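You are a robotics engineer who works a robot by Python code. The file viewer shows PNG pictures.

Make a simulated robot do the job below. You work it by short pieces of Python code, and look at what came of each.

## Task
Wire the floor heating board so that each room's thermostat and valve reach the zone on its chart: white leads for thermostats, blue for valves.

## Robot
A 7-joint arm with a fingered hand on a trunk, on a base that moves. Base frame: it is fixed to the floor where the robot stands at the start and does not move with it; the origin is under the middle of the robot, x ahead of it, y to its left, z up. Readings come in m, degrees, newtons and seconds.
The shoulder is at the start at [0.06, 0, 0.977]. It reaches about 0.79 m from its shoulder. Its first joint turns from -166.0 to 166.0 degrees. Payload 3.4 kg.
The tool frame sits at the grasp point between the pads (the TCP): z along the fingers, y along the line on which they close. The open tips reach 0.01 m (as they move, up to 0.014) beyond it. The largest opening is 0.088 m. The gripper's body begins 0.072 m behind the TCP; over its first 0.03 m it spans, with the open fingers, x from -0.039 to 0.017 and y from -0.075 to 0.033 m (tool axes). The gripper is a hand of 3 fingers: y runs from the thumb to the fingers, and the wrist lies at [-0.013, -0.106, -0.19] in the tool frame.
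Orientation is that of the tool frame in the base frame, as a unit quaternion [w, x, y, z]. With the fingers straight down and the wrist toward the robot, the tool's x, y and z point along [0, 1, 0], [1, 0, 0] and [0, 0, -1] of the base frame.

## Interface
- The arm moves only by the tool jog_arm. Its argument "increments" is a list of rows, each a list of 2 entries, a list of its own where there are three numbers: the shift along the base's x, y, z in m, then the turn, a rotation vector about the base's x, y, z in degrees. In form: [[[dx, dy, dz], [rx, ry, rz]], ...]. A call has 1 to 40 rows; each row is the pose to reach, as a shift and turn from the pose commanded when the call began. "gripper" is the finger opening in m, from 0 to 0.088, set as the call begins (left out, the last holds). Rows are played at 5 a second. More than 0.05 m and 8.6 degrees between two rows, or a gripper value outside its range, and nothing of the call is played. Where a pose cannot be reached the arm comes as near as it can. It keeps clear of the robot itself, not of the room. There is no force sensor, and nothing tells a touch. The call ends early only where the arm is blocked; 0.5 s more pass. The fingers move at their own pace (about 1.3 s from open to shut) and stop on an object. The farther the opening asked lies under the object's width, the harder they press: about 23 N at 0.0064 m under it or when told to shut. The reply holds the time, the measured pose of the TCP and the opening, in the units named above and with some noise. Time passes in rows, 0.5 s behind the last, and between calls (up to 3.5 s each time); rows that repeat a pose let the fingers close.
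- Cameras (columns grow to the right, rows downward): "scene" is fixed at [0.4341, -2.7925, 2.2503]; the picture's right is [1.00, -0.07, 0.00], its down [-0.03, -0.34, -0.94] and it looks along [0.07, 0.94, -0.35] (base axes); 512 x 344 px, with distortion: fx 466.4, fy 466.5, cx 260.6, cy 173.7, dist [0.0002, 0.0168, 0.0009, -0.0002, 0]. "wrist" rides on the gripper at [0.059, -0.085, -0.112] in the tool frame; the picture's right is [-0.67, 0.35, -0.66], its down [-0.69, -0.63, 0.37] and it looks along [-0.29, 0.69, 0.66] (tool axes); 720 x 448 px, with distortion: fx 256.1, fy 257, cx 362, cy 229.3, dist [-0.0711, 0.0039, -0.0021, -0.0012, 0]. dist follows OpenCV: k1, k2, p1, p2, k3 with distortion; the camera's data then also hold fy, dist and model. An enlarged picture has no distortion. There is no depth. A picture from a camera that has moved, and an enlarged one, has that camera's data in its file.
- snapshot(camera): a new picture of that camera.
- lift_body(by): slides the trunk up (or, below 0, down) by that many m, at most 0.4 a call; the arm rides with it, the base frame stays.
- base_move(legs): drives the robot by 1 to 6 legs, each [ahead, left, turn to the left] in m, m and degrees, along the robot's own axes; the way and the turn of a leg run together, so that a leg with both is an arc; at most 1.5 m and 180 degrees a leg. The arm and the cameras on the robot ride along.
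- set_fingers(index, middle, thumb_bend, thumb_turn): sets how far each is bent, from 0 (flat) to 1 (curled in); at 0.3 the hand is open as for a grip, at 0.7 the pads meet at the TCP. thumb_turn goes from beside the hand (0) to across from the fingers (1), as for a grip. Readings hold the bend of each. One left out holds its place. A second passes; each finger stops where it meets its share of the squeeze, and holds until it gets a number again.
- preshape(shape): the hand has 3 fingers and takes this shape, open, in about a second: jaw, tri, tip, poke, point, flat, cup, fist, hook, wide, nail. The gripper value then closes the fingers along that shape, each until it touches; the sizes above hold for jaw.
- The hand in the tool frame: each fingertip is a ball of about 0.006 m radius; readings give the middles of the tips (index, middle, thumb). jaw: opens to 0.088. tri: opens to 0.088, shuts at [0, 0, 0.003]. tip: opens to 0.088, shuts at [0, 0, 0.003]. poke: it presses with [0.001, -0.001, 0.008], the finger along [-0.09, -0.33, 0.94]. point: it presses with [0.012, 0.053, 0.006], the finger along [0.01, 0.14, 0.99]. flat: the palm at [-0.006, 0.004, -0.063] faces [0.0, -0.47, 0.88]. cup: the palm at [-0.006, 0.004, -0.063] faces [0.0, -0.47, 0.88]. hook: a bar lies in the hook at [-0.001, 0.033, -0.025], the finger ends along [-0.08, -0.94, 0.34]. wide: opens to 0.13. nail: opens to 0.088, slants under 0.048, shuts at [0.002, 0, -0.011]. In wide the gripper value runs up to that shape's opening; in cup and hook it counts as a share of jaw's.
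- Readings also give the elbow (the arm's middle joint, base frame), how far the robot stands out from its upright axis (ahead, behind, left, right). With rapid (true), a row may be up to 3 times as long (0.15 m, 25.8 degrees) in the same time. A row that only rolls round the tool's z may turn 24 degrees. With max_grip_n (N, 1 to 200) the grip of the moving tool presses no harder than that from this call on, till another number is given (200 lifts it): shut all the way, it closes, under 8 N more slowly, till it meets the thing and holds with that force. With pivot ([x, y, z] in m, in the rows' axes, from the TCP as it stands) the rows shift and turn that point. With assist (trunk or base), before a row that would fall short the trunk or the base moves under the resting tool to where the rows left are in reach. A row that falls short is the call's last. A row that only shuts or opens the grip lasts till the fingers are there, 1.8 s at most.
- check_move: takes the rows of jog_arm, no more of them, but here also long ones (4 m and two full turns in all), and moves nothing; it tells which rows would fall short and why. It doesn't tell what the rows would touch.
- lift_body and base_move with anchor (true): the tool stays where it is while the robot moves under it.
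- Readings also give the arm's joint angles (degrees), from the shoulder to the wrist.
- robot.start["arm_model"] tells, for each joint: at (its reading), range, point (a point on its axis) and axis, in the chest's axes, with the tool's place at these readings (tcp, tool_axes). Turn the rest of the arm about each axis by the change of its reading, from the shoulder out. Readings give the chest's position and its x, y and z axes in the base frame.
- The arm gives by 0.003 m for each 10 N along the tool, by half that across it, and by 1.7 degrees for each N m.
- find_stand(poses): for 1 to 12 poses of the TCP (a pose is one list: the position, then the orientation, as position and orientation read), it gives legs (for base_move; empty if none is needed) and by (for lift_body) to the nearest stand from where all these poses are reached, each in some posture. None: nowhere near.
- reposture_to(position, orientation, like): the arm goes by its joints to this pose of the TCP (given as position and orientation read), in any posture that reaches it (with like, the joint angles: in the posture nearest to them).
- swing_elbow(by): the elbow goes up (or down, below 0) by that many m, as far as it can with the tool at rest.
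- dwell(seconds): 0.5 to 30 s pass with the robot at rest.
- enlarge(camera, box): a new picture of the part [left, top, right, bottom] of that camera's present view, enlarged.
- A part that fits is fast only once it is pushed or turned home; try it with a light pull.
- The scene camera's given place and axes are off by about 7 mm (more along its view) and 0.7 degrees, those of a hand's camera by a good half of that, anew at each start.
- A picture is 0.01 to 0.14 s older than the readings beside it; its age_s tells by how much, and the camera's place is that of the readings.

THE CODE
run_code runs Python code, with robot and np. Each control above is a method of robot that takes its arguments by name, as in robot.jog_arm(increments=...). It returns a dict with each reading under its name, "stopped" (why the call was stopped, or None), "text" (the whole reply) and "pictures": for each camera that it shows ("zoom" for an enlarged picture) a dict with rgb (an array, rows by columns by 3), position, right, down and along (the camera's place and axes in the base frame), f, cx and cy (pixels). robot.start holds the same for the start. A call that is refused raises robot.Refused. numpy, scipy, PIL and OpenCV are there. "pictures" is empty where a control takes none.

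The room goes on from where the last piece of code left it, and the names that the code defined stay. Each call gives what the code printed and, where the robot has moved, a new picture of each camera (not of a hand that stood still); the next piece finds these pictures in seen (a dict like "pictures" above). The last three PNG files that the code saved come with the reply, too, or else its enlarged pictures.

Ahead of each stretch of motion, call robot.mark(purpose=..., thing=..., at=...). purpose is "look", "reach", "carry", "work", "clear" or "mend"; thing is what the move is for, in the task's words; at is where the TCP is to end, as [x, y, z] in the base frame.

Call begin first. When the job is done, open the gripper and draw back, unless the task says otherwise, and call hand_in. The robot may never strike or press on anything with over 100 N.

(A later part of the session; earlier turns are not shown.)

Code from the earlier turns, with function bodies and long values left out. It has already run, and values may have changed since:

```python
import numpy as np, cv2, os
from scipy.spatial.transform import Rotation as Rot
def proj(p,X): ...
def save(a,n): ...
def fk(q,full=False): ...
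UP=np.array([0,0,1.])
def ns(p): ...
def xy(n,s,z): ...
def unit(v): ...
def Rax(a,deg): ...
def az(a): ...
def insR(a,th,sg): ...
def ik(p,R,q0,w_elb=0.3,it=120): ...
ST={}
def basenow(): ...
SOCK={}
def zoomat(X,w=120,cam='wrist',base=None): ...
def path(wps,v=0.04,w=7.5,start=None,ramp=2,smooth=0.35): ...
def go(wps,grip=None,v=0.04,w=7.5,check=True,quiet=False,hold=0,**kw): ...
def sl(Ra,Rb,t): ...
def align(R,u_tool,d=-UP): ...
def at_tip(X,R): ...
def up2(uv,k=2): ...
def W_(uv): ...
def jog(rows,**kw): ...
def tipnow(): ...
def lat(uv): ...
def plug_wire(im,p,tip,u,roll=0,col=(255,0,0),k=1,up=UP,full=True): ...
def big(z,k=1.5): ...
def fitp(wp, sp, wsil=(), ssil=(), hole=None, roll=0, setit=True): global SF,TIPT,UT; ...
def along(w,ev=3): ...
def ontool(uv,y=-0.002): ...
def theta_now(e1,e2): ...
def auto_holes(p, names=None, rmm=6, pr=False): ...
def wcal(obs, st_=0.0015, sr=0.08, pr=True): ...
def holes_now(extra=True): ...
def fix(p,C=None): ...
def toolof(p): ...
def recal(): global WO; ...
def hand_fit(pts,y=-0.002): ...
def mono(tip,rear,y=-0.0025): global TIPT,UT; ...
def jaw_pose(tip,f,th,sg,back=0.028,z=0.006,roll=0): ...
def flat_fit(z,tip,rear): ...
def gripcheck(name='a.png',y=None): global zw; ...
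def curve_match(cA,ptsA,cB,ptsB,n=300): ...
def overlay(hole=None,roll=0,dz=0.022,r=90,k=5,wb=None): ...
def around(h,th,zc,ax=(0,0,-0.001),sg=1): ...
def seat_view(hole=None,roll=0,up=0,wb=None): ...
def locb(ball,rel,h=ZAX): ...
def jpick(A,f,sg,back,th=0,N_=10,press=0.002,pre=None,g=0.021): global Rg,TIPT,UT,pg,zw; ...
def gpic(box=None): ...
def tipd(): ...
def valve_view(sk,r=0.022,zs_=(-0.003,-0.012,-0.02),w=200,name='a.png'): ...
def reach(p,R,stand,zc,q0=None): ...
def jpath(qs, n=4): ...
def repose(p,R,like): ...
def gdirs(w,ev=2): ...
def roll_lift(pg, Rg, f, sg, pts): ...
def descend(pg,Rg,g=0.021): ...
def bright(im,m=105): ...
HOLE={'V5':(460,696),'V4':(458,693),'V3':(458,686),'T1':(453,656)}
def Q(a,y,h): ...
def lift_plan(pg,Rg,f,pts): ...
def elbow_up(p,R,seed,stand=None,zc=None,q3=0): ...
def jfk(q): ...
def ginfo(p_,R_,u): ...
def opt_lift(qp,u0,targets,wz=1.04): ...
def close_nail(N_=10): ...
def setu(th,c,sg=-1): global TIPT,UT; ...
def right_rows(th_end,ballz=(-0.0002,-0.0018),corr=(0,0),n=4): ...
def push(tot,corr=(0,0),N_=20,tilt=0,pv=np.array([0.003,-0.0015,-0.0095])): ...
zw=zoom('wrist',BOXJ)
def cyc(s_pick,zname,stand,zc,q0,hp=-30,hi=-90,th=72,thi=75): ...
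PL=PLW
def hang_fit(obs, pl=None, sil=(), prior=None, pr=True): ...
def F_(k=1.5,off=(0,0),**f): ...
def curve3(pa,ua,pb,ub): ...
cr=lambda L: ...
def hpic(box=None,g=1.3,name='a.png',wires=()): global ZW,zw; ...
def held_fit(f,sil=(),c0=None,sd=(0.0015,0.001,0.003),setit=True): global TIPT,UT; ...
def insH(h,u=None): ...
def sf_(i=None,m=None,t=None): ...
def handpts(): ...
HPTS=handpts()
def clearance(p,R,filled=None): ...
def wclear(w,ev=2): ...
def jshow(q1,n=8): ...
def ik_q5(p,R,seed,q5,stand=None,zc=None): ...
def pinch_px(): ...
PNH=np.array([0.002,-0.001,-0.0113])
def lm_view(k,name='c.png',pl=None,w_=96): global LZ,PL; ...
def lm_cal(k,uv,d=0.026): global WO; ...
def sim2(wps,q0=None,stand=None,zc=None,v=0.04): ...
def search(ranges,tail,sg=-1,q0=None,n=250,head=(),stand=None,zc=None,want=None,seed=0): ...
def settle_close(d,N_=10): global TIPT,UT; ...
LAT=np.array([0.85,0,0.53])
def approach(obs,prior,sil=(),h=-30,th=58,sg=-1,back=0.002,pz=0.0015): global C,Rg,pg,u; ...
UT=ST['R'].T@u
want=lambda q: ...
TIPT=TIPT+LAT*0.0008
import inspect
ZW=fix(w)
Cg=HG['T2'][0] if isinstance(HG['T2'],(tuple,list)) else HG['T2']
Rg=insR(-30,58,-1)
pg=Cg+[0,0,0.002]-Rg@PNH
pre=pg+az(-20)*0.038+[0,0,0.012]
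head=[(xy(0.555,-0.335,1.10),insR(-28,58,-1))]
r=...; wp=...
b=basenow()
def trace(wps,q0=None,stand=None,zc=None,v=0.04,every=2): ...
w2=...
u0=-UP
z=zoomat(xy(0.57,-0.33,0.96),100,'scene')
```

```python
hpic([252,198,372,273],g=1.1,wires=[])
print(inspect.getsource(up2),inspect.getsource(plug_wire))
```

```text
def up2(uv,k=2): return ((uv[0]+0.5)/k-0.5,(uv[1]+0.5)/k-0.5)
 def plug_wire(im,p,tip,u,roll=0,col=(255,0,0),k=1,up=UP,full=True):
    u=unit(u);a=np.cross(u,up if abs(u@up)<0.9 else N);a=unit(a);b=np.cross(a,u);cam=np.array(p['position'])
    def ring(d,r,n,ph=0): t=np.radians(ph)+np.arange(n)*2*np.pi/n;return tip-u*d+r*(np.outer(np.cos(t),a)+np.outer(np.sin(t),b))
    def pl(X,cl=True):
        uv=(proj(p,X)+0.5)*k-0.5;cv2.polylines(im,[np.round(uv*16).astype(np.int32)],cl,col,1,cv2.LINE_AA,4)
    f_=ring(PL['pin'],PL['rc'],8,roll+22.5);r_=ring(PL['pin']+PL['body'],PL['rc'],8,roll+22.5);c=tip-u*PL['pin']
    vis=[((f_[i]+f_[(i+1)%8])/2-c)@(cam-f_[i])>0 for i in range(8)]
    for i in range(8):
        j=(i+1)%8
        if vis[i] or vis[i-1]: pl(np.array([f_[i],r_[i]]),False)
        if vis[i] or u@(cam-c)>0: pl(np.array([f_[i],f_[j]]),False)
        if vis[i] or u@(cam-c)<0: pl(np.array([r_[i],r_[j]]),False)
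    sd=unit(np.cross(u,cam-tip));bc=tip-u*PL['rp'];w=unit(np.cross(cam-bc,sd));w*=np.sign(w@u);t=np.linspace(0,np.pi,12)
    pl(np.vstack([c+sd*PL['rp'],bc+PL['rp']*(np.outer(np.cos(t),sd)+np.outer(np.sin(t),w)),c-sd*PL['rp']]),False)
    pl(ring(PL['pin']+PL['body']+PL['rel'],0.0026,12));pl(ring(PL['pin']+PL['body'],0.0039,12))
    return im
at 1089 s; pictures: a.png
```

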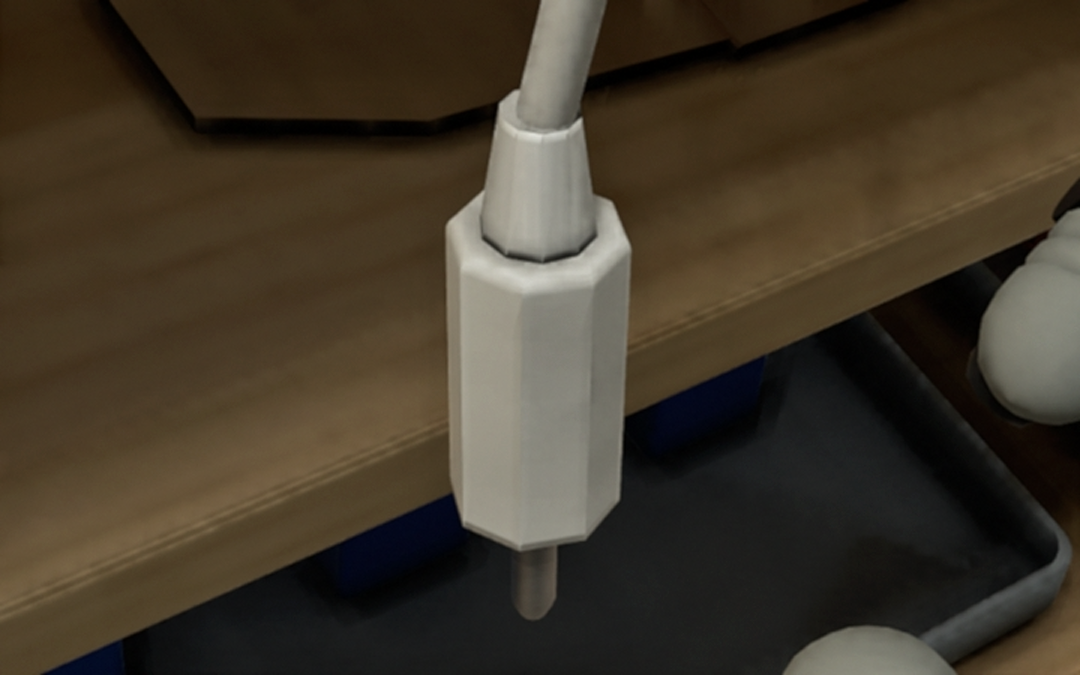

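```python
obs=[(ZW,F_(rel=(540,109),rear=(539,228),front=(535,497),ball=(534,599)),0.0002)]
sil=[(ZW,[W_(a) for a in[(446,240),(631,252),(451,470),(621,490)]])]
C,u=hang_fit(obs,sil=sil,prior=(Cg,np.array([0.005,0.005,0.002])))
save(plug_wire(big(zw),ZW,C+u*(PL['pin']+0.013),u,k=1.5),'a.png')
Rg=align(insR(-30,58,-1),unit([-np.cos(np.radians(58)),0,np.sin(np.radians(58))]),u);pg=C-u*0.002-Rg@PNH
print(sim2([(pg+az(-30)*0.014+[0,0,0.003],Rg),(pg,Rg)]))
```

```text
C [ 0.4587 -0.2739  0.619 ] u [-0.15  0.03 -0.99] sd [1.2 0.9 1.7] [0.01 0.01 0.01] cost 1.6
{'q': [-17.0, 87.0, -27.0, 96.0, 5.0, -30.0, 88.0], 'err': np.float64(0.0), 'margin': 28, 'jump': 7, 'travel': 47}
at 1089 s; pictures: a.png
```

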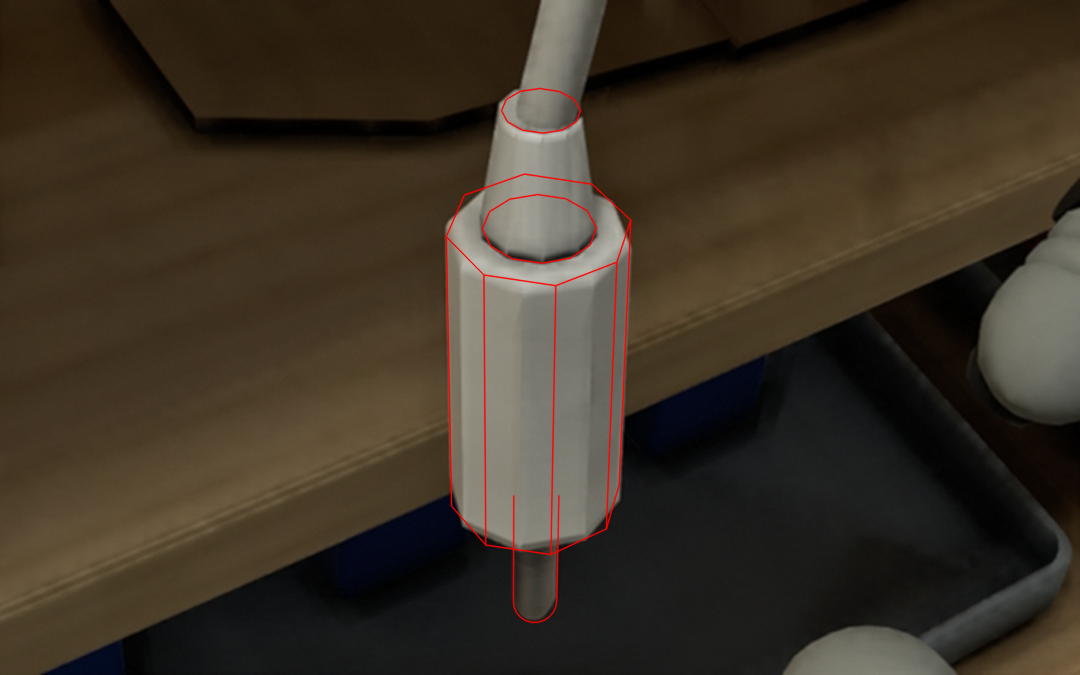

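```python
approach(obs,Cg,sil,h=-28,th=58,sg=-1)
```

```text
C [ 0.4591 -0.2741  0.6185] u [-0.15  0.03 -0.99] sd [1.  0.7 1.4] [0.01 0.01 0.01] cost 1.7
t 1094.3 stop None tcp ns [ 0.4606 -0.2744  0.6105] gap 0.0241 q [-17.2, 86.8, -25.8, 95.9, 6.8, -28.5, 87.0] elbow [ 0.28 -0.11  1.07] base [-0.034 -0.175] -0.2
  tips [[0.0019, 0.0194, -0.0101], [-0.0065, -0.0029, -0.0398], [0.002, -0.0191, -0.0114]] bend [0.7, 0.93, 0.5, 1.0] out [0.515, 0.279, 0.262, 0.266]
  err mm [-1.4 -1.6  1.2] deg [ 0.38 -0.04 -0.22] rows 6
[ 2.2 -1.6 -7.6] [[713.0, 272.0], [516.0, 680.0]]
at 1094 s; pictures: scene, wrist, a.png
```

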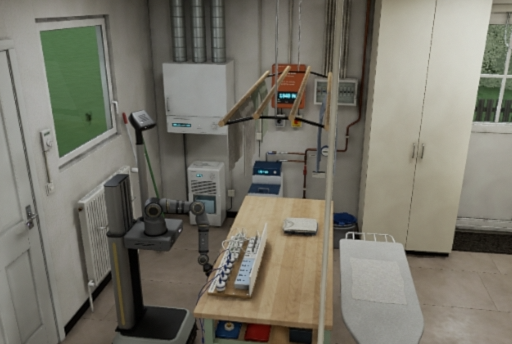

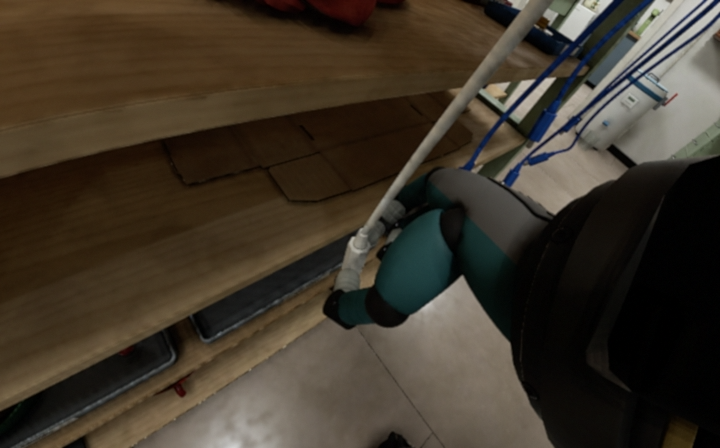

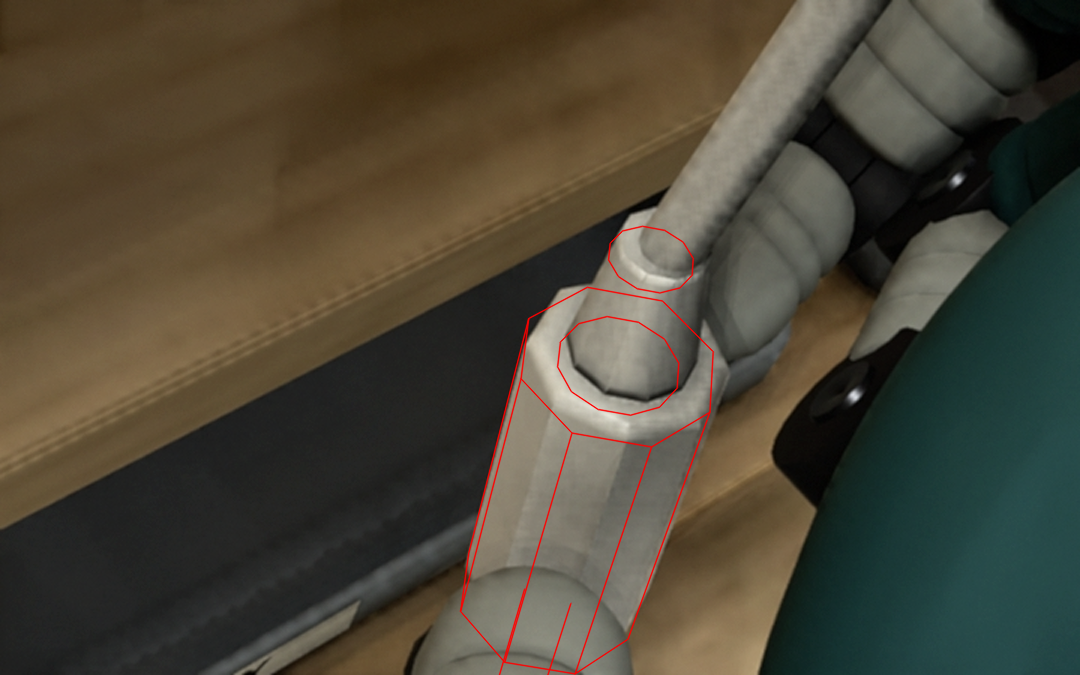

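```python
settle_close(ST['R']@LAT*0.0015)
```

```text
t 1100.0 stop None tcp ns [ 0.4619 -0.2743  0.6085] gap 0.007 q [-17.1, 86.9, -25.8, 95.6, 6.9, -28.3, 86.9] elbow [ 0.28 -0.11  1.07] base [-0.034 -0.175] -0.2
  tips [[0.0028, 0.0085, -0.0101], [-0.0068, -0.0026, -0.046], [0.0022, -0.0122, -0.0126]] bend [0.74, 0.97, 0.5, 1.0] out [0.513, 0.279, 0.262, 0.266]
tipd 20.700000000000003
at 1100 s; pictures: scene, wrist, a.png
```

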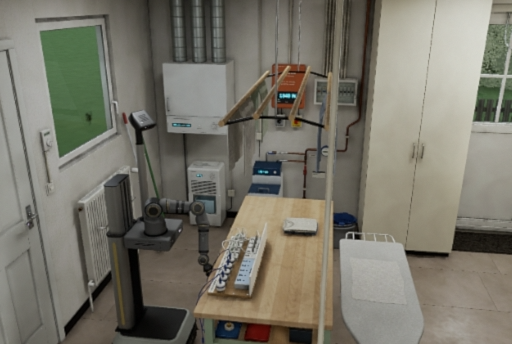

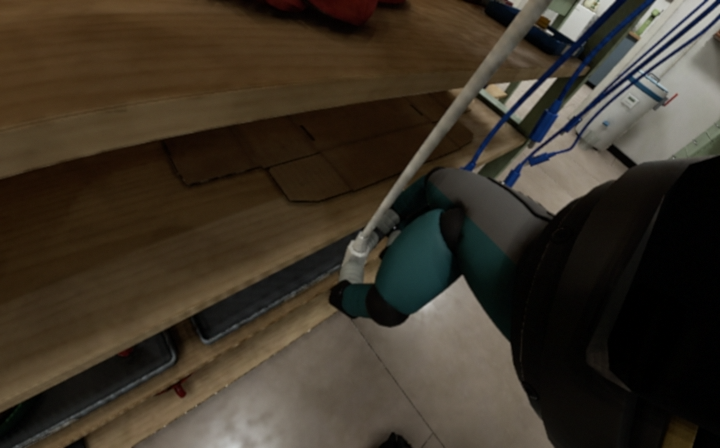

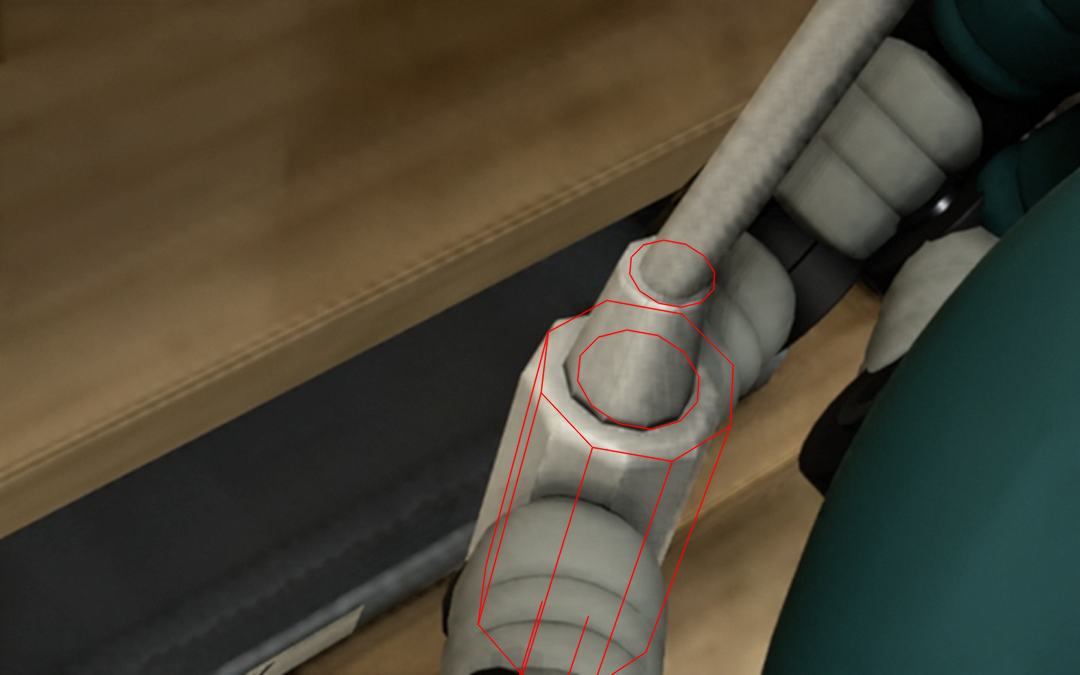

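```python
hpic([290,205,410,280],g=1.2)
held_fit(F_(rel=(667,268),rear=(633,371)),c0=[0.0025,-0.002,-0.0095],sd=(0.0015,0.0005,0.003),setit=False) if False else None
r=robot.snapshot(camera='wrist');print(r['time_s'],r['fingertips'])
z=zoomat(xy(0.55,-0.27,0.96),60,'scene');save(big(z),'b.png')
```

```text
Traceback (most recent call last):
  File "code384", line 3, in <module>
    r=robot.snapshot(camera='wrist');print(r['time_s'],r['fingertips'])
                                           ~^^^^^^^^^^
KeyError: 'time_s'
at 1104 s; pictures: a.png
```

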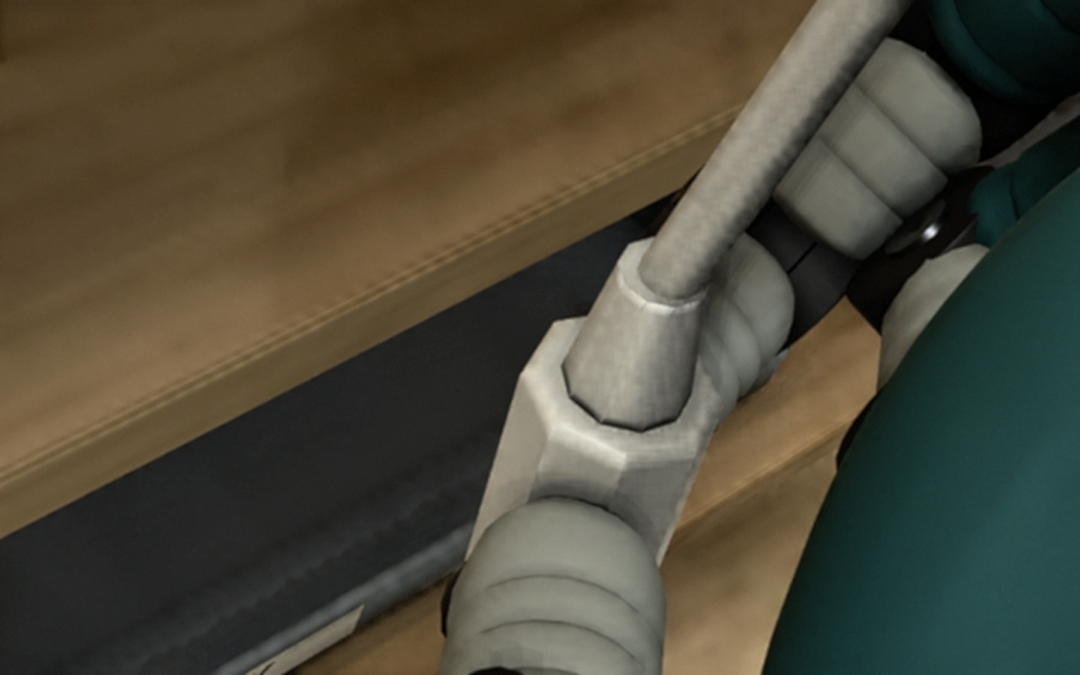

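```python
z=zoomat(xy(0.55,-0.27,0.97),56,'scene');ZS=fix(z);im=big(z)
for k in['T1','T2','T3','T4','T5','ZT1','ZT2','ZT3','ZT4','ZT5']:
    uv=(proj(ZS,SOCK[k])[0]+0.5)*1.5;cv2.putText(im,k,(int(uv[0]),int(uv[1])),0,0.45,(255,0,0),1)
save(cv2.resize(im,None,fx=1.5,fy=1.5,interpolation=cv2.INTER_CUBIC),'b.png')
```

```text
at 1108 s; pictures: b.png
```

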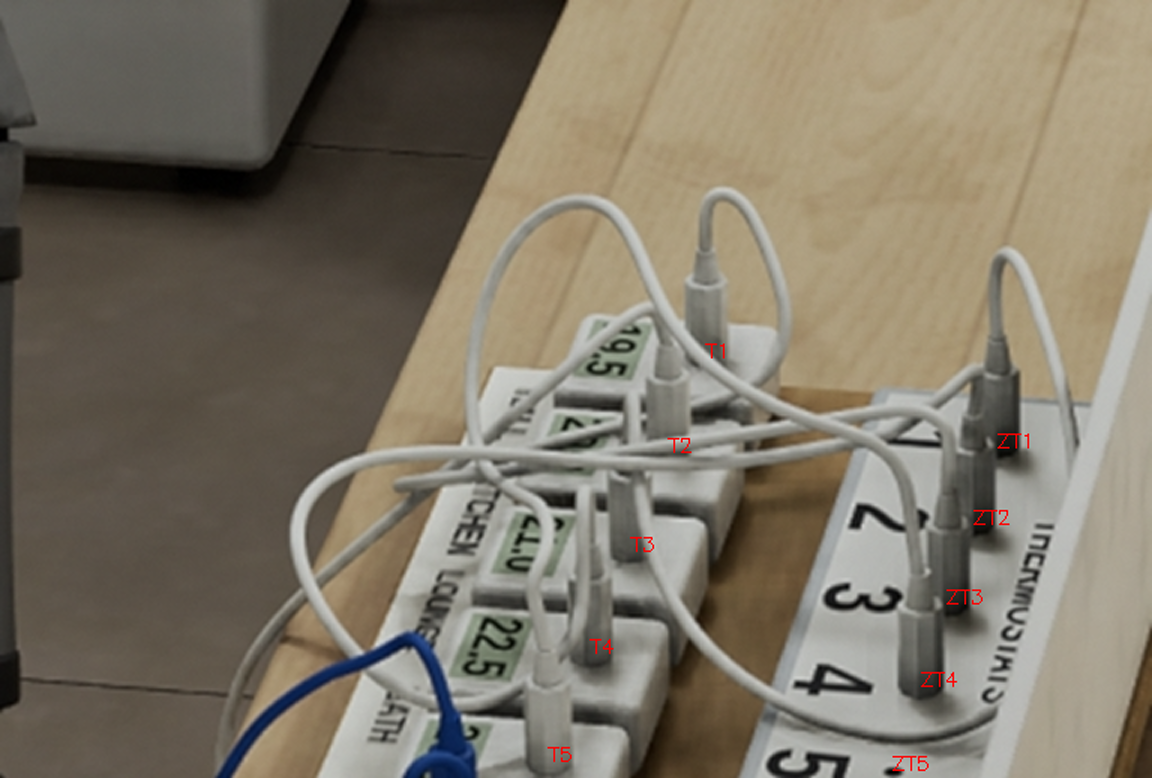

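```python
sk=SOCK['ZT5'];Rh=insH(-32);ph=at_tip(sk+[0,0,0.008],Rh);print(clearance(ph-[0,0,0.0215],Rh))
head=[(ST['p']+az(-10)*0.035+[0,0,0.03],ST['R'])]
wp,r=search([[(0.375,0.395),(-0.32,-0.24),(0.80,0.88),(-45,-10),(55,75)],[(0.39,0.44),(-0.32,-0.22),(1.0,1.08),(-45,0),(55,75)],[(0.53,0.57),(-0.30,-0.24),(1.12,1.14),(-40,-15),(52,65)]],[(ph+xy(-0.02,0.015,0.09),Rh),(ph,Rh)],head=head,n=200,want=lambda q:300*(q[1]<0))
trace(wp)
```

```text
{'ring': ('T5', 21), 'drum': ('T5', 82), 'cam': ('T4', 91), 'body': ('T5', 15), 'fing': ('floor', 10), 'brk': ('T5', 89)}
[[0.382, -0.24, 0.8, -19.426, 75.0], [0.44, -0.317, 1.0, 0.0, 66.654], [0.567, -0.278, 1.136, -15.114, 62.993]] {'q': [5.0, 55.0, -28.0, 65.0, 46.0, 21.0, 19.0], 'err': np.float64(0.0), 'margin': 9, 'jump': 12, 'travel': 678}
0 [ 0.45  -0.276  0.617] [-17.0, 85.0, -26.0, 99.0, 6.0, -30.0, 87.0] elb [ 0.28 -0.11  1.08] wr [ 0.33 -0.24  0.79] hand-table 68
2 [ 0.414 -0.277  0.668] [-22.0, 74.0, -28.0, 116.0, 7.0, -33.0, 86.0] elb [ 0.27 -0.09  1.13] wr [ 0.3  -0.23  0.85] hand-table 60
4 [ 0.39  -0.253  0.738] [-37.0, 60.0, -35.0, 130.0, 15.0, -22.0, 83.0] elb [ 0.23 -0.05  1.19] wr [ 0.29 -0.19  0.92] hand-table 65
6 [ 0.382 -0.241  0.814] [-57.0, 49.0, -51.0, 137.0, 21.0, -5.0, 78.0] elb [ 0.16 -0.01  1.24] wr [ 0.29 -0.16  0.99] hand-table 58
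8 [ 0.396 -0.269  0.884] [-65.0, 42.0, -68.0, 136.0, 20.0, 6.0, 75.0] elb [ 0.13 -0.02  1.27] wr [ 0.3  -0.18  1.06] hand-table 62
10 [ 0.42  -0.305  0.949] [-67.0, 40.0, -81.0, 130.0, 18.0, 16.0, 74.0] elb [ 0.13 -0.03  1.28] wr [ 0.33 -0.21  1.12] hand-table 94
12 [ 0.449 -0.315  1.019] [-69.0, 39.0, -89.0, 120.0, 16.0, 28.0, 75.0] elb [ 0.12 -0.03  1.29] wr [ 0.36 -0.21  1.19] hand-table 153
14 [ 0.494 -0.3    1.08 ] [-65.0, 36.0, -89.0, 106.0, 14.0, 37.0, 71.0] elb [ 0.12 -0.05  1.3 ] wr [ 0.39 -0.21  1.25] hand-table 212
16 [ 0.55  -0.282  1.13 ] [-53.0, 35.0, -79.0, 88.0, 16.0, 44.0, 67.0] elb [ 0.15 -0.07  1.29] wr [ 0.43 -0.2   1.29] hand-table 262
18 [ 0.602 -0.313  1.112] [-30.0, 36.0, -60.0, 79.0, 25.0, 37.0, 51.0] elb [ 0.19 -0.12  1.29] wr [ 0.47 -0.26  1.27] hand-table 242
20 [ 0.633 -0.367  1.065] [-8.0, 41.0, -42.0, 72.0, 37.0, 31.0, 32.0] elb [ 0.22 -0.17  1.26] wr [ 0.49 -0.33  1.22] hand-table 194
22 [ 0.655 -0.39   0.995] [3.0, 50.0, -31.0, 66.0, 44.0, 25.0, 21.0] elb [ 0.24 -0.21  1.23] wr [ 0.51 -0.36  1.15] hand-table 124
24 [ 0.661 -0.392  0.957] [5.0, 55.0, -28.0, 65.0, 46.0, 21.0, 19.0] elb [ 0.25 -0.21  1.21] wr [ 0.51 -0.36  1.11] hand-table 86
at 1108 s; pictures: none, as the robot has not moved
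```

```python
wp,r=search([[(0.375,0.395),(-0.32,-0.24),(0.80,0.88),(-45,-10),(55,75)],[(0.39,0.415),(-0.32,-0.22),(1.03,1.08),(-45,0),(55,75)],[(0.53,0.56),(-0.30,-0.24),(1.13,1.145),(-40,-15),(52,65)]],[(ph+xy(-0.02,0.015,0.09),Rh),(ph,Rh)],head=head,n=250,want=lambda q:300*(q[1]<0))
trace(wp,every=3)
```

```text
[[0.394, -0.294, 0.817, -45.0, 73.017], [0.415, -0.305, 1.055, -36.81, 58.036], [0.56, -0.3, 1.144, -33.31, 64.685]] {'q': [10.0, 53.0, -20.0, 65.0, 34.0, 19.0, 26.0], 'err': np.float64(0.0001), 'margin': 6, 'jump': 16, 'travel': 736}
0 [ 0.45  -0.276  0.617] [-17.0, 85.0, -26.0, 99.0, 6.0, -30.0, 87.0] elb [ 0.28 -0.11  1.08] wr [ 0.33 -0.24  0.79] hand-table 68
3 [ 0.406 -0.287  0.706] [-21.0, 68.0, -32.0, 123.0, -5.0, -39.0, 84.0] elb [ 0.27 -0.1   1.16] wr [ 0.28 -0.25  0.88] hand-table 59
6 [ 0.394 -0.294  0.822] [-27.0, 42.0, -45.0, 137.0, -25.0, -33.0, 77.0] elb [ 0.21 -0.11  1.26] wr [ 0.27 -0.27  1.  ] hand-table 30
9 [ 0.399 -0.299  0.938] [-34.0, 7.0, -58.0, 141.0, -37.0, -11.0, 74.0] elb [ 0.09 -0.17  1.34] wr [ 0.26 -0.28  1.11] hand-table 89
12 [ 0.414 -0.305  1.053] [-18.0, -16.0, -40.0, 134.0, -26.0, 11.0, 62.0] elb [-0.01 -0.21  1.34] wr [ 0.26 -0.29  1.21] hand-table 188
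15 [ 0.5   -0.3    1.125] [-26.0, 1.0, -42.0, 106.0, -10.0, 29.0, 56.0] elb [ 0.06 -0.18  1.34] wr [ 0.36 -0.27  1.29] hand-table 256
18 [ 0.598 -0.327  1.12 ] [-12.0, 27.0, -37.0, 78.0, 16.0, 35.0, 41.0] elb [ 0.17 -0.17  1.3 ] wr [ 0.46 -0.29  1.28] hand-table 251
21 [ 0.646 -0.381  1.032] [5.0, 43.0, -25.0, 68.0, 30.0, 26.0, 30.0] elb [ 0.23 -0.21  1.25] wr [ 0.5  -0.35  1.19] hand-table 161
24 [ 0.661 -0.392  0.957] [10.0, 53.0, -20.0, 65.0, 34.0, 19.0, 26.0] elb [ 0.25 -0.23  1.21] wr [ 0.51 -0.36  1.11] hand-table 86
at 1108 s; pictures: none, as the robot has not moved
```

```python
w3=head+[(xy(0.382,-0.245,0.80),insR(-20,75,-1)),(xy(0.415,-0.30,1.03),insR(-2,66,-1)),(xy(0.555,-0.28,1.138),insR(-15,62,-1))]
print(sim2(w3+[(ph+xy(-0.02,0.015,0.09),Rh),(ph,Rh)]));trace(w3,every=2)
```

```text
{'q': [6.0, 55.0, -27.0, 65.0, 45.0, 20.0, 20.0], 'err': np.float64(0.0), 'margin': 8, 'jump': 13, 'travel': 735}
0 [ 0.45  -0.276  0.617] [-17.0, 85.0, -26.0, 99.0, 6.0, -30.0, 87.0] elb [ 0.28 -0.11  1.08] wr [ 0.33 -0.24  0.79] hand-table 68
2 [ 0.415 -0.278  0.666] [-22.0, 75.0, -28.0, 115.0, 6.0, -33.0, 86.0] elb [ 0.27 -0.09  1.12] wr [ 0.3  -0.23  0.84] hand-table 60
4 [ 0.391 -0.257  0.735] [-36.0, 61.0, -34.0, 129.0, 13.0, -24.0, 83.0] elb [ 0.23 -0.05  1.19] wr [ 0.29 -0.19  0.92] hand-table 65
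6 [ 0.382 -0.245  0.808] [-54.0, 49.0, -49.0, 137.0, 19.0, -8.0, 78.0] elb [ 0.17 -0.02  1.24] wr [ 0.29 -0.17  0.99] hand-table 57
8 [ 0.388 -0.259  0.882] [-68.0, 41.0, -69.0, 139.0, 19.0, 4.0, 75.0] elb [ 0.12 -0.02  1.27] wr [ 0.29 -0.17  1.06] hand-table 67
10 [ 0.399 -0.281  0.953] [-78.0, 38.0, -88.0, 136.0, 16.0, 16.0, 74.0] elb [ 0.09 -0.02  1.29] wr [ 0.3  -0.19  1.13] hand-table 110
12 [ 0.414 -0.3    1.025] [-83.0, 39.0, -101.0, 128.0, 14.0, 28.0, 75.0] elb [ 0.08 -0.02  1.29] wr [ 0.32 -0.2   1.19] hand-table 166
14 [ 0.457 -0.297  1.084] [-79.0, 33.0, -101.0, 116.0, 12.0, 34.0, 70.0] elb [ 0.09 -0.05  1.31] wr [ 0.35 -0.21  1.25] hand-table 217
16 [ 0.521 -0.287  1.123] [-62.0, 31.0, -86.0, 98.0, 12.0, 39.0, 68.0] elb [ 0.12 -0.07  1.31] wr [ 0.4  -0.21  1.29] hand-table 254
18 [ 0.555 -0.28   1.138] [-52.0, 33.0, -78.0, 88.0, 15.0, 42.0, 66.0] elb [ 0.14 -0.08  1.3 ] wr [ 0.43 -0.2   1.3 ] hand-table 269
at 1108 s; pictures: none, as the robot has not moved
```

```python
robot.mark(purpose='carry',thing='white lead of the KITCHEN thermostat',at=ph.tolist())
go(w3,v=0.04);print(tipd())
hpic([290,205,410,280],g=1.0,wires=[(tipnow()-ST['R']@UT*(PL['pin']+0.013),ST['R']@UT)])
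z=zoomat(xy(0.57,-0.30,1.04),100,'scene');save(big(z),'b.png')
```

```text
t 1112.0 stop None tcp ns [ 0.5546 -0.2791  1.1381] gap 0.007 q [-51.9, 32.1, -76.8, 87.6, 13.0, 43.1, 67.3] elbow [ 0.14 -0.08  1.3 ] base [-0.034 -0.175] -0.2
  tips [[0.0038, 0.0072, -0.0105], [-0.0071, -0.0018, -0.0501], [0.0019, -0.0115, -0.0125]] bend [0.75, 1.0, 0.5, 1.0] out [0.6, 0.279, 0.262, 0.266]
  err mm [-0.4  0.9  0.1] deg [-0.09  0.46 -0.06] rows 19
18.700000000000003
at 1112 s; pictures: scene, wrist, a.png, b.png
```

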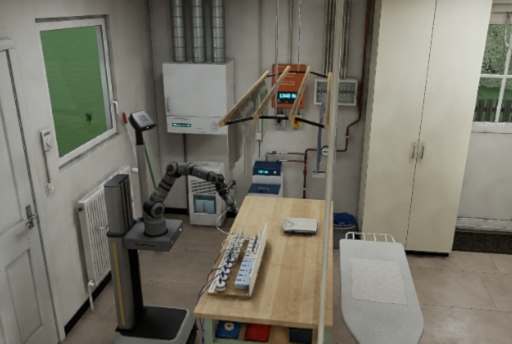

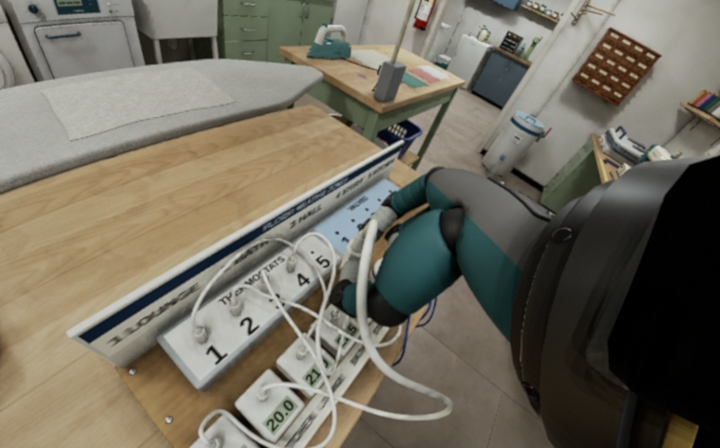

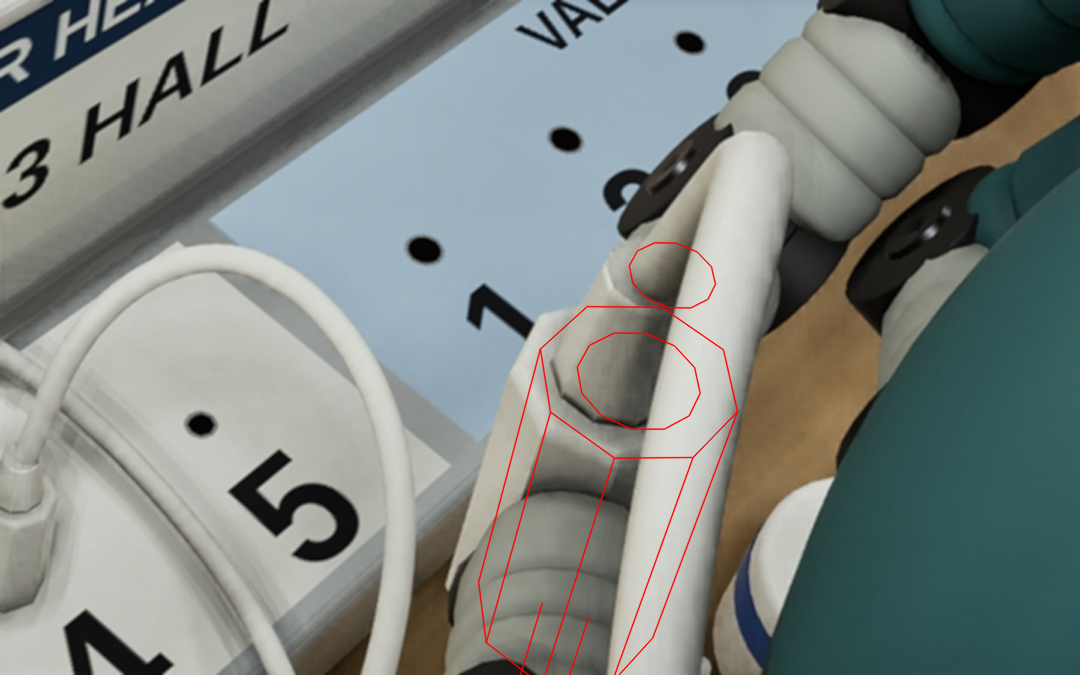

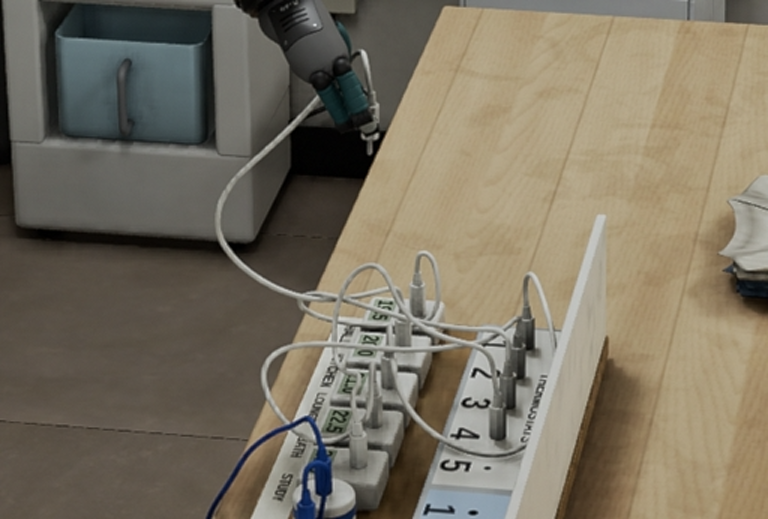

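```python
TIPT=TIPT+LAT*0.0018
Rh=insH(-32);ph=at_tip(sk+[0,0,0.008],Rh)
go([(xy(0.625,-0.378,1.105),sl(ST['R'],Rh,0.75)),(ph+xy(-0.004,-0.002,0.06),Rh),(ph,Rh)],v=0.04,grip=0.0,max_grip_n=6);print(tipd())
overlay(None,wb=[290,205,410,280]);lm_view('ZT3')
```

```text
t 1118.4 stop None tcp ns [ 0.6582 -0.3957  0.9568] gap 0.0058 q [6.4, 53.8, -26.4, 65.2, 44.9, 20.6, 18.8] elbow [ 0.25 -0.22  1.21] base [-0.034 -0.175] -0.2
  tips [[0.003, 0.0077, -0.0101], [-0.0071, -0.0018, -0.0501], [0.002, -0.0126, -0.0115]] bend [0.74, 1.0, 0.5, 1.0] out [0.711, 0.279, 0.262, 0.277]
  err mm [-1.3 -2.4 -0.1] deg [-0.16 -0.11  0.17] rows 10
20.299999999999997
sock in wrist pic [459.0423 752.2473] in scene pic [452.1093 675.7068]
tip-sock [-1.3 -2.5  7.7] u [ 0.0025 -0.0022 -1.    ]
mm per px 0.07142777185335221
at 1120 s; pictures: scene, wrist, a.png, b.png, c.png
```

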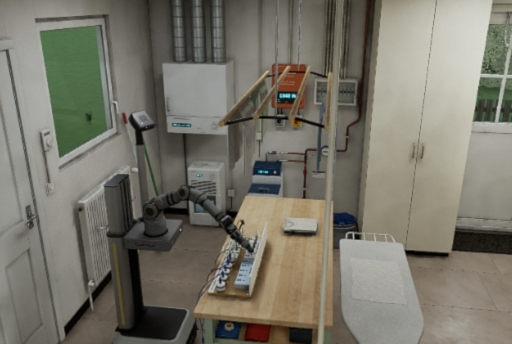

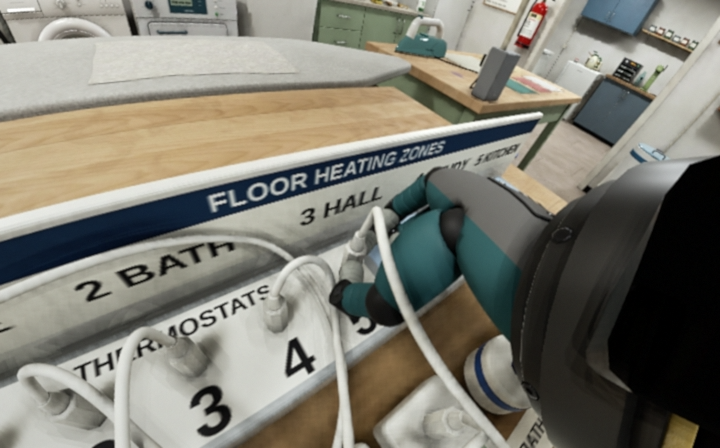

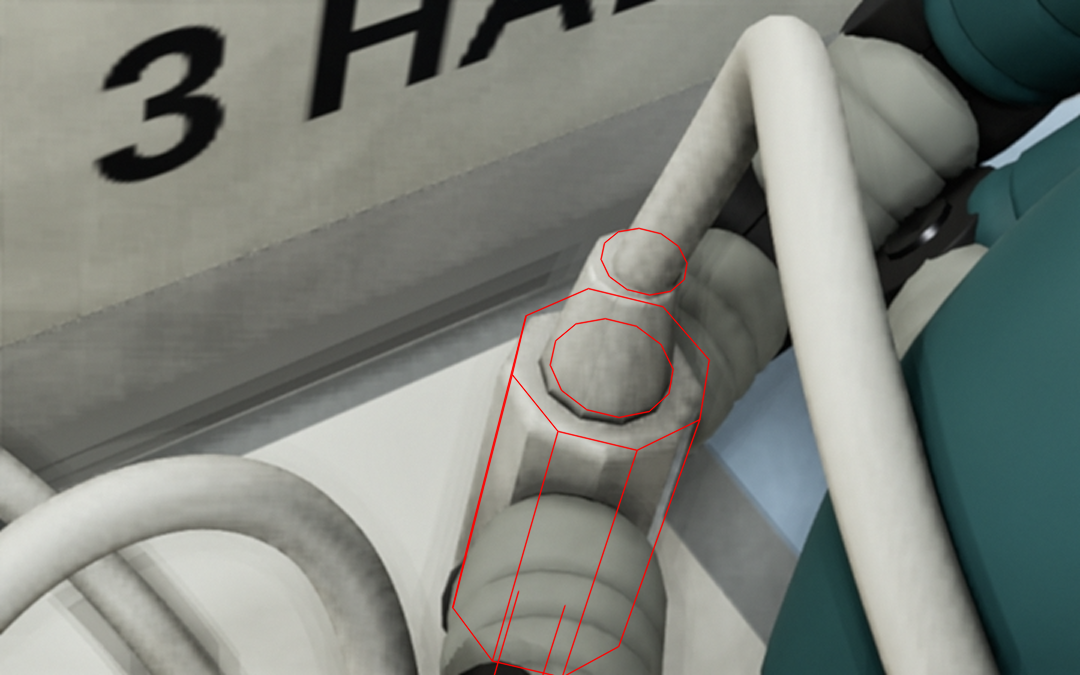

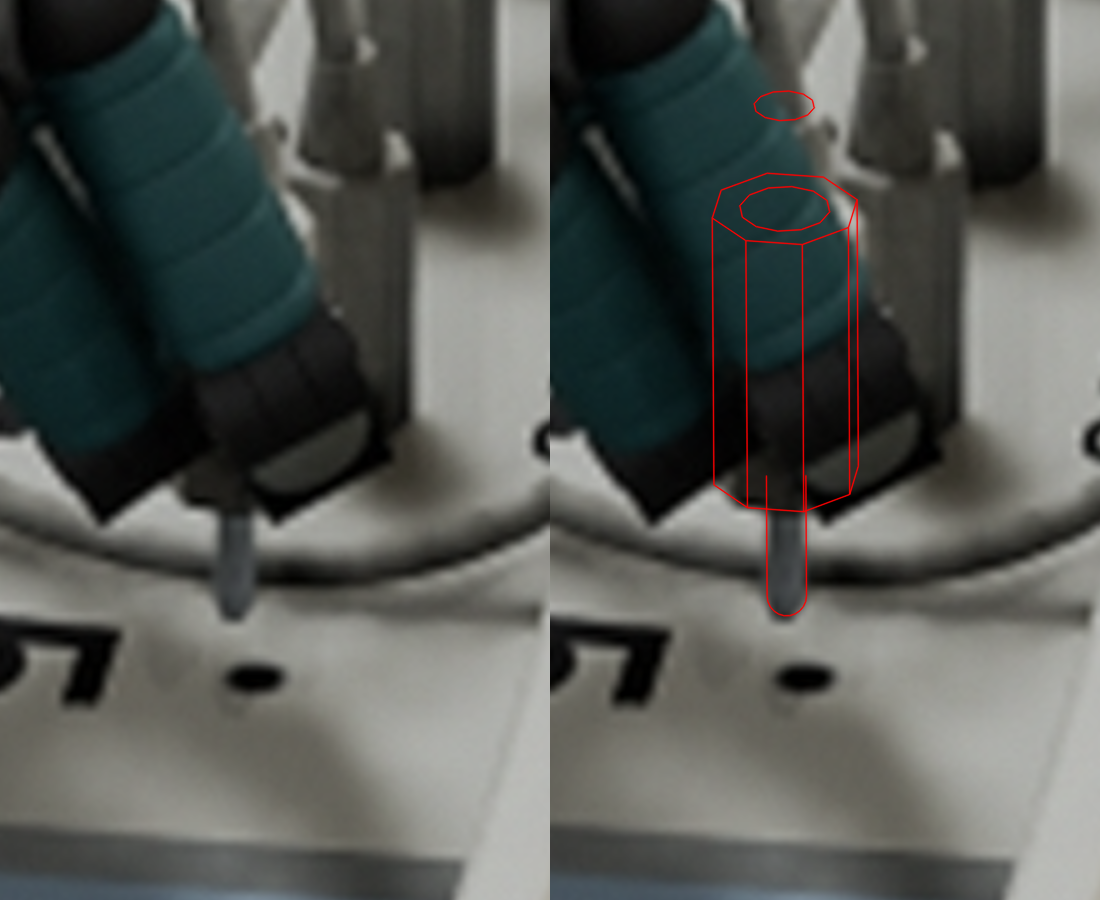

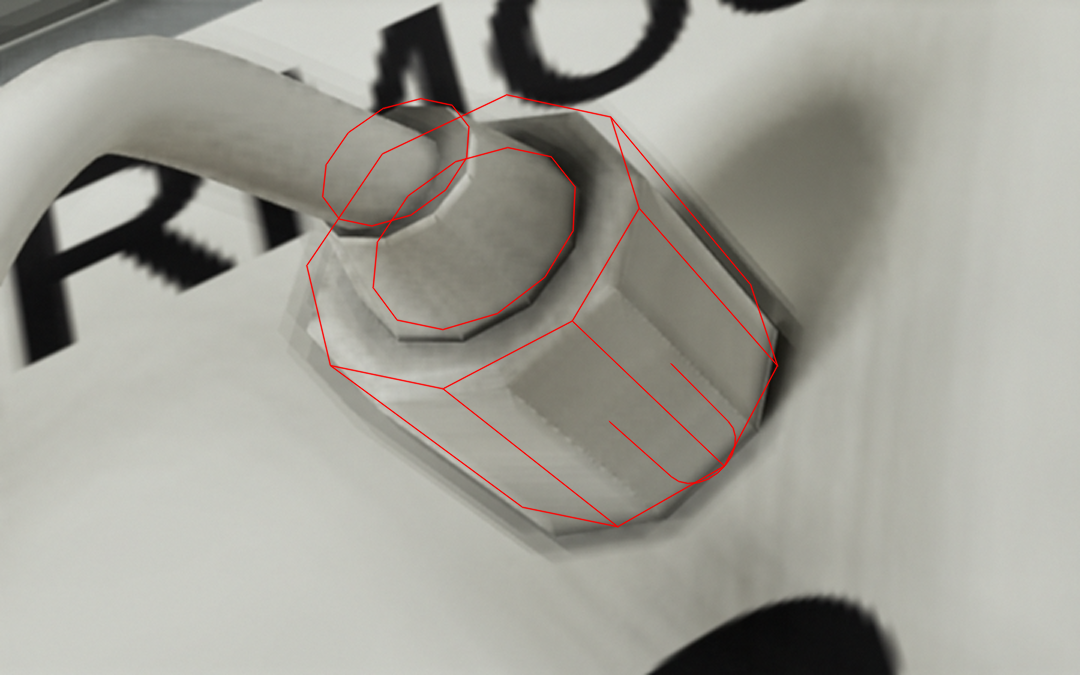

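```python
HOLE['ZT5']=(455,678);lm_cal('ZT3',(477,246),0.026)
T,u=fitp(dict(rel=(638,263),rear=(607,371)),dict(ball=(433,602),front=(437,476)),hole=HOLE['ZT5'])
```

```text
WO += [ 0.4  -0.08  0.18]
res [ 0.  -0.  -0.1 -0.   0.1 -0.5  0.3  0.6 -0.4]
u ns [-0.0201  0.0068 -0.9998] u tool [-0.5442 -0.0131  0.8389] th 57.0 tip tool [-12.3  -2.5  15.4] tip-sock [-1.5 -2.2  7.2] sd [0.29 1.13 0.6 ]
at 1120 s; pictures: a.png, b.png
```

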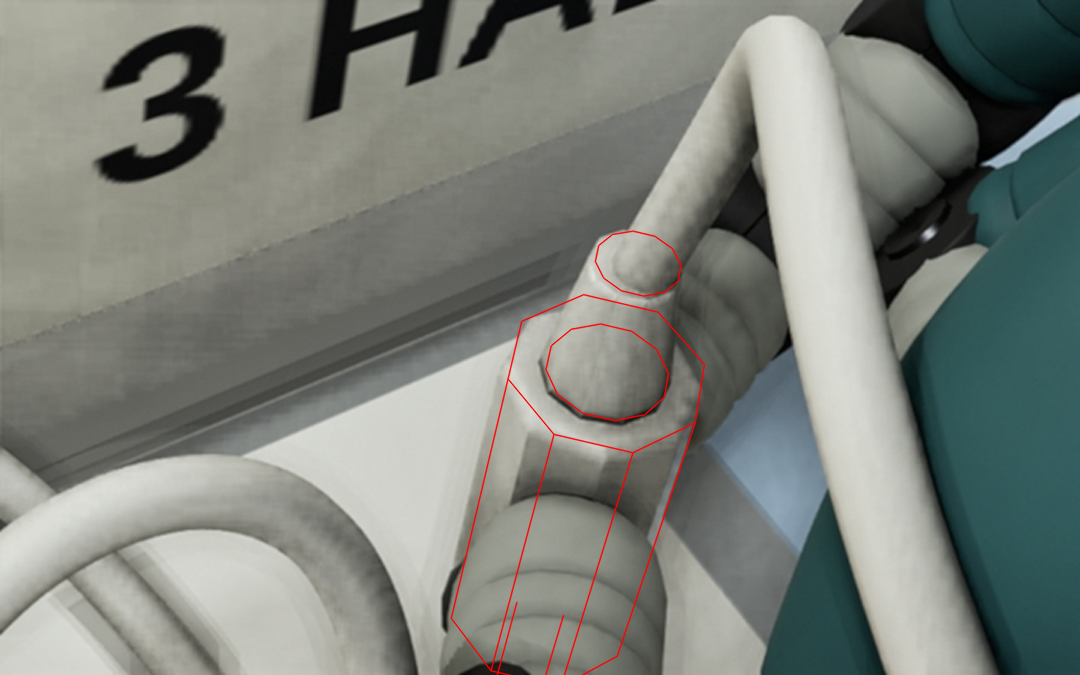

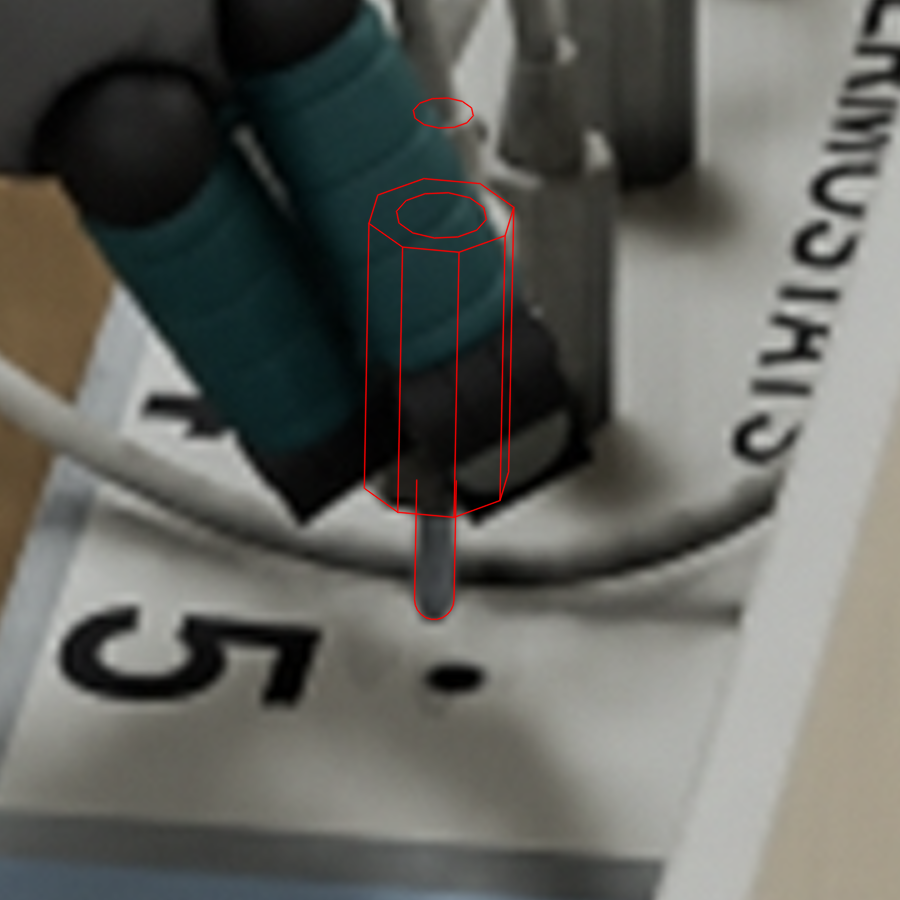

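```python
robot.mark(purpose='work',thing='white lead of the KITCHEN thermostat into zone 5',at=(at_tip(sk-[0,0,0.0135],ST['R'])).tolist())
c=xy(1.5,2.2,0)*1e-3
jog([c*0.8+[0,0,-0.002],c+[0,0,-0.0045],c+[0,0,-0.0057]]);print(tipd())
overlay(HOLE['ZT5'],wb=[290,205,410,280]);lm_view('ZT3')
```

```text
t 1120.8 stop None tcp ns [ 0.6629 -0.3937  0.9517] gap 0.0058 q [6.1, 54.8, -26.4, 64.6, 44.9, 20.2, 19.4] elbow [ 0.25 -0.22  1.21] base [-0.034 -0.175] -0.2
  tips [[0.003, 0.0077, -0.0101], [-0.0071, -0.0018, -0.0501], [0.002, -0.0126, -0.0115]] bend [0.74, 1.0, 0.5, 1.0] out [0.713, 0.279, 0.262, 0.275]
20.299999999999997
sock in wrist pic [526.2723 755.417 ] in scene pic [452.1093 675.7068]
tip-sock [ 2.8 -0.1  2.1] u [-0.0218  0.0064 -0.9997]
mm per px 0.06861913111099821
at 1122 s; pictures: scene, wrist, a.png, b.png, c.png
```

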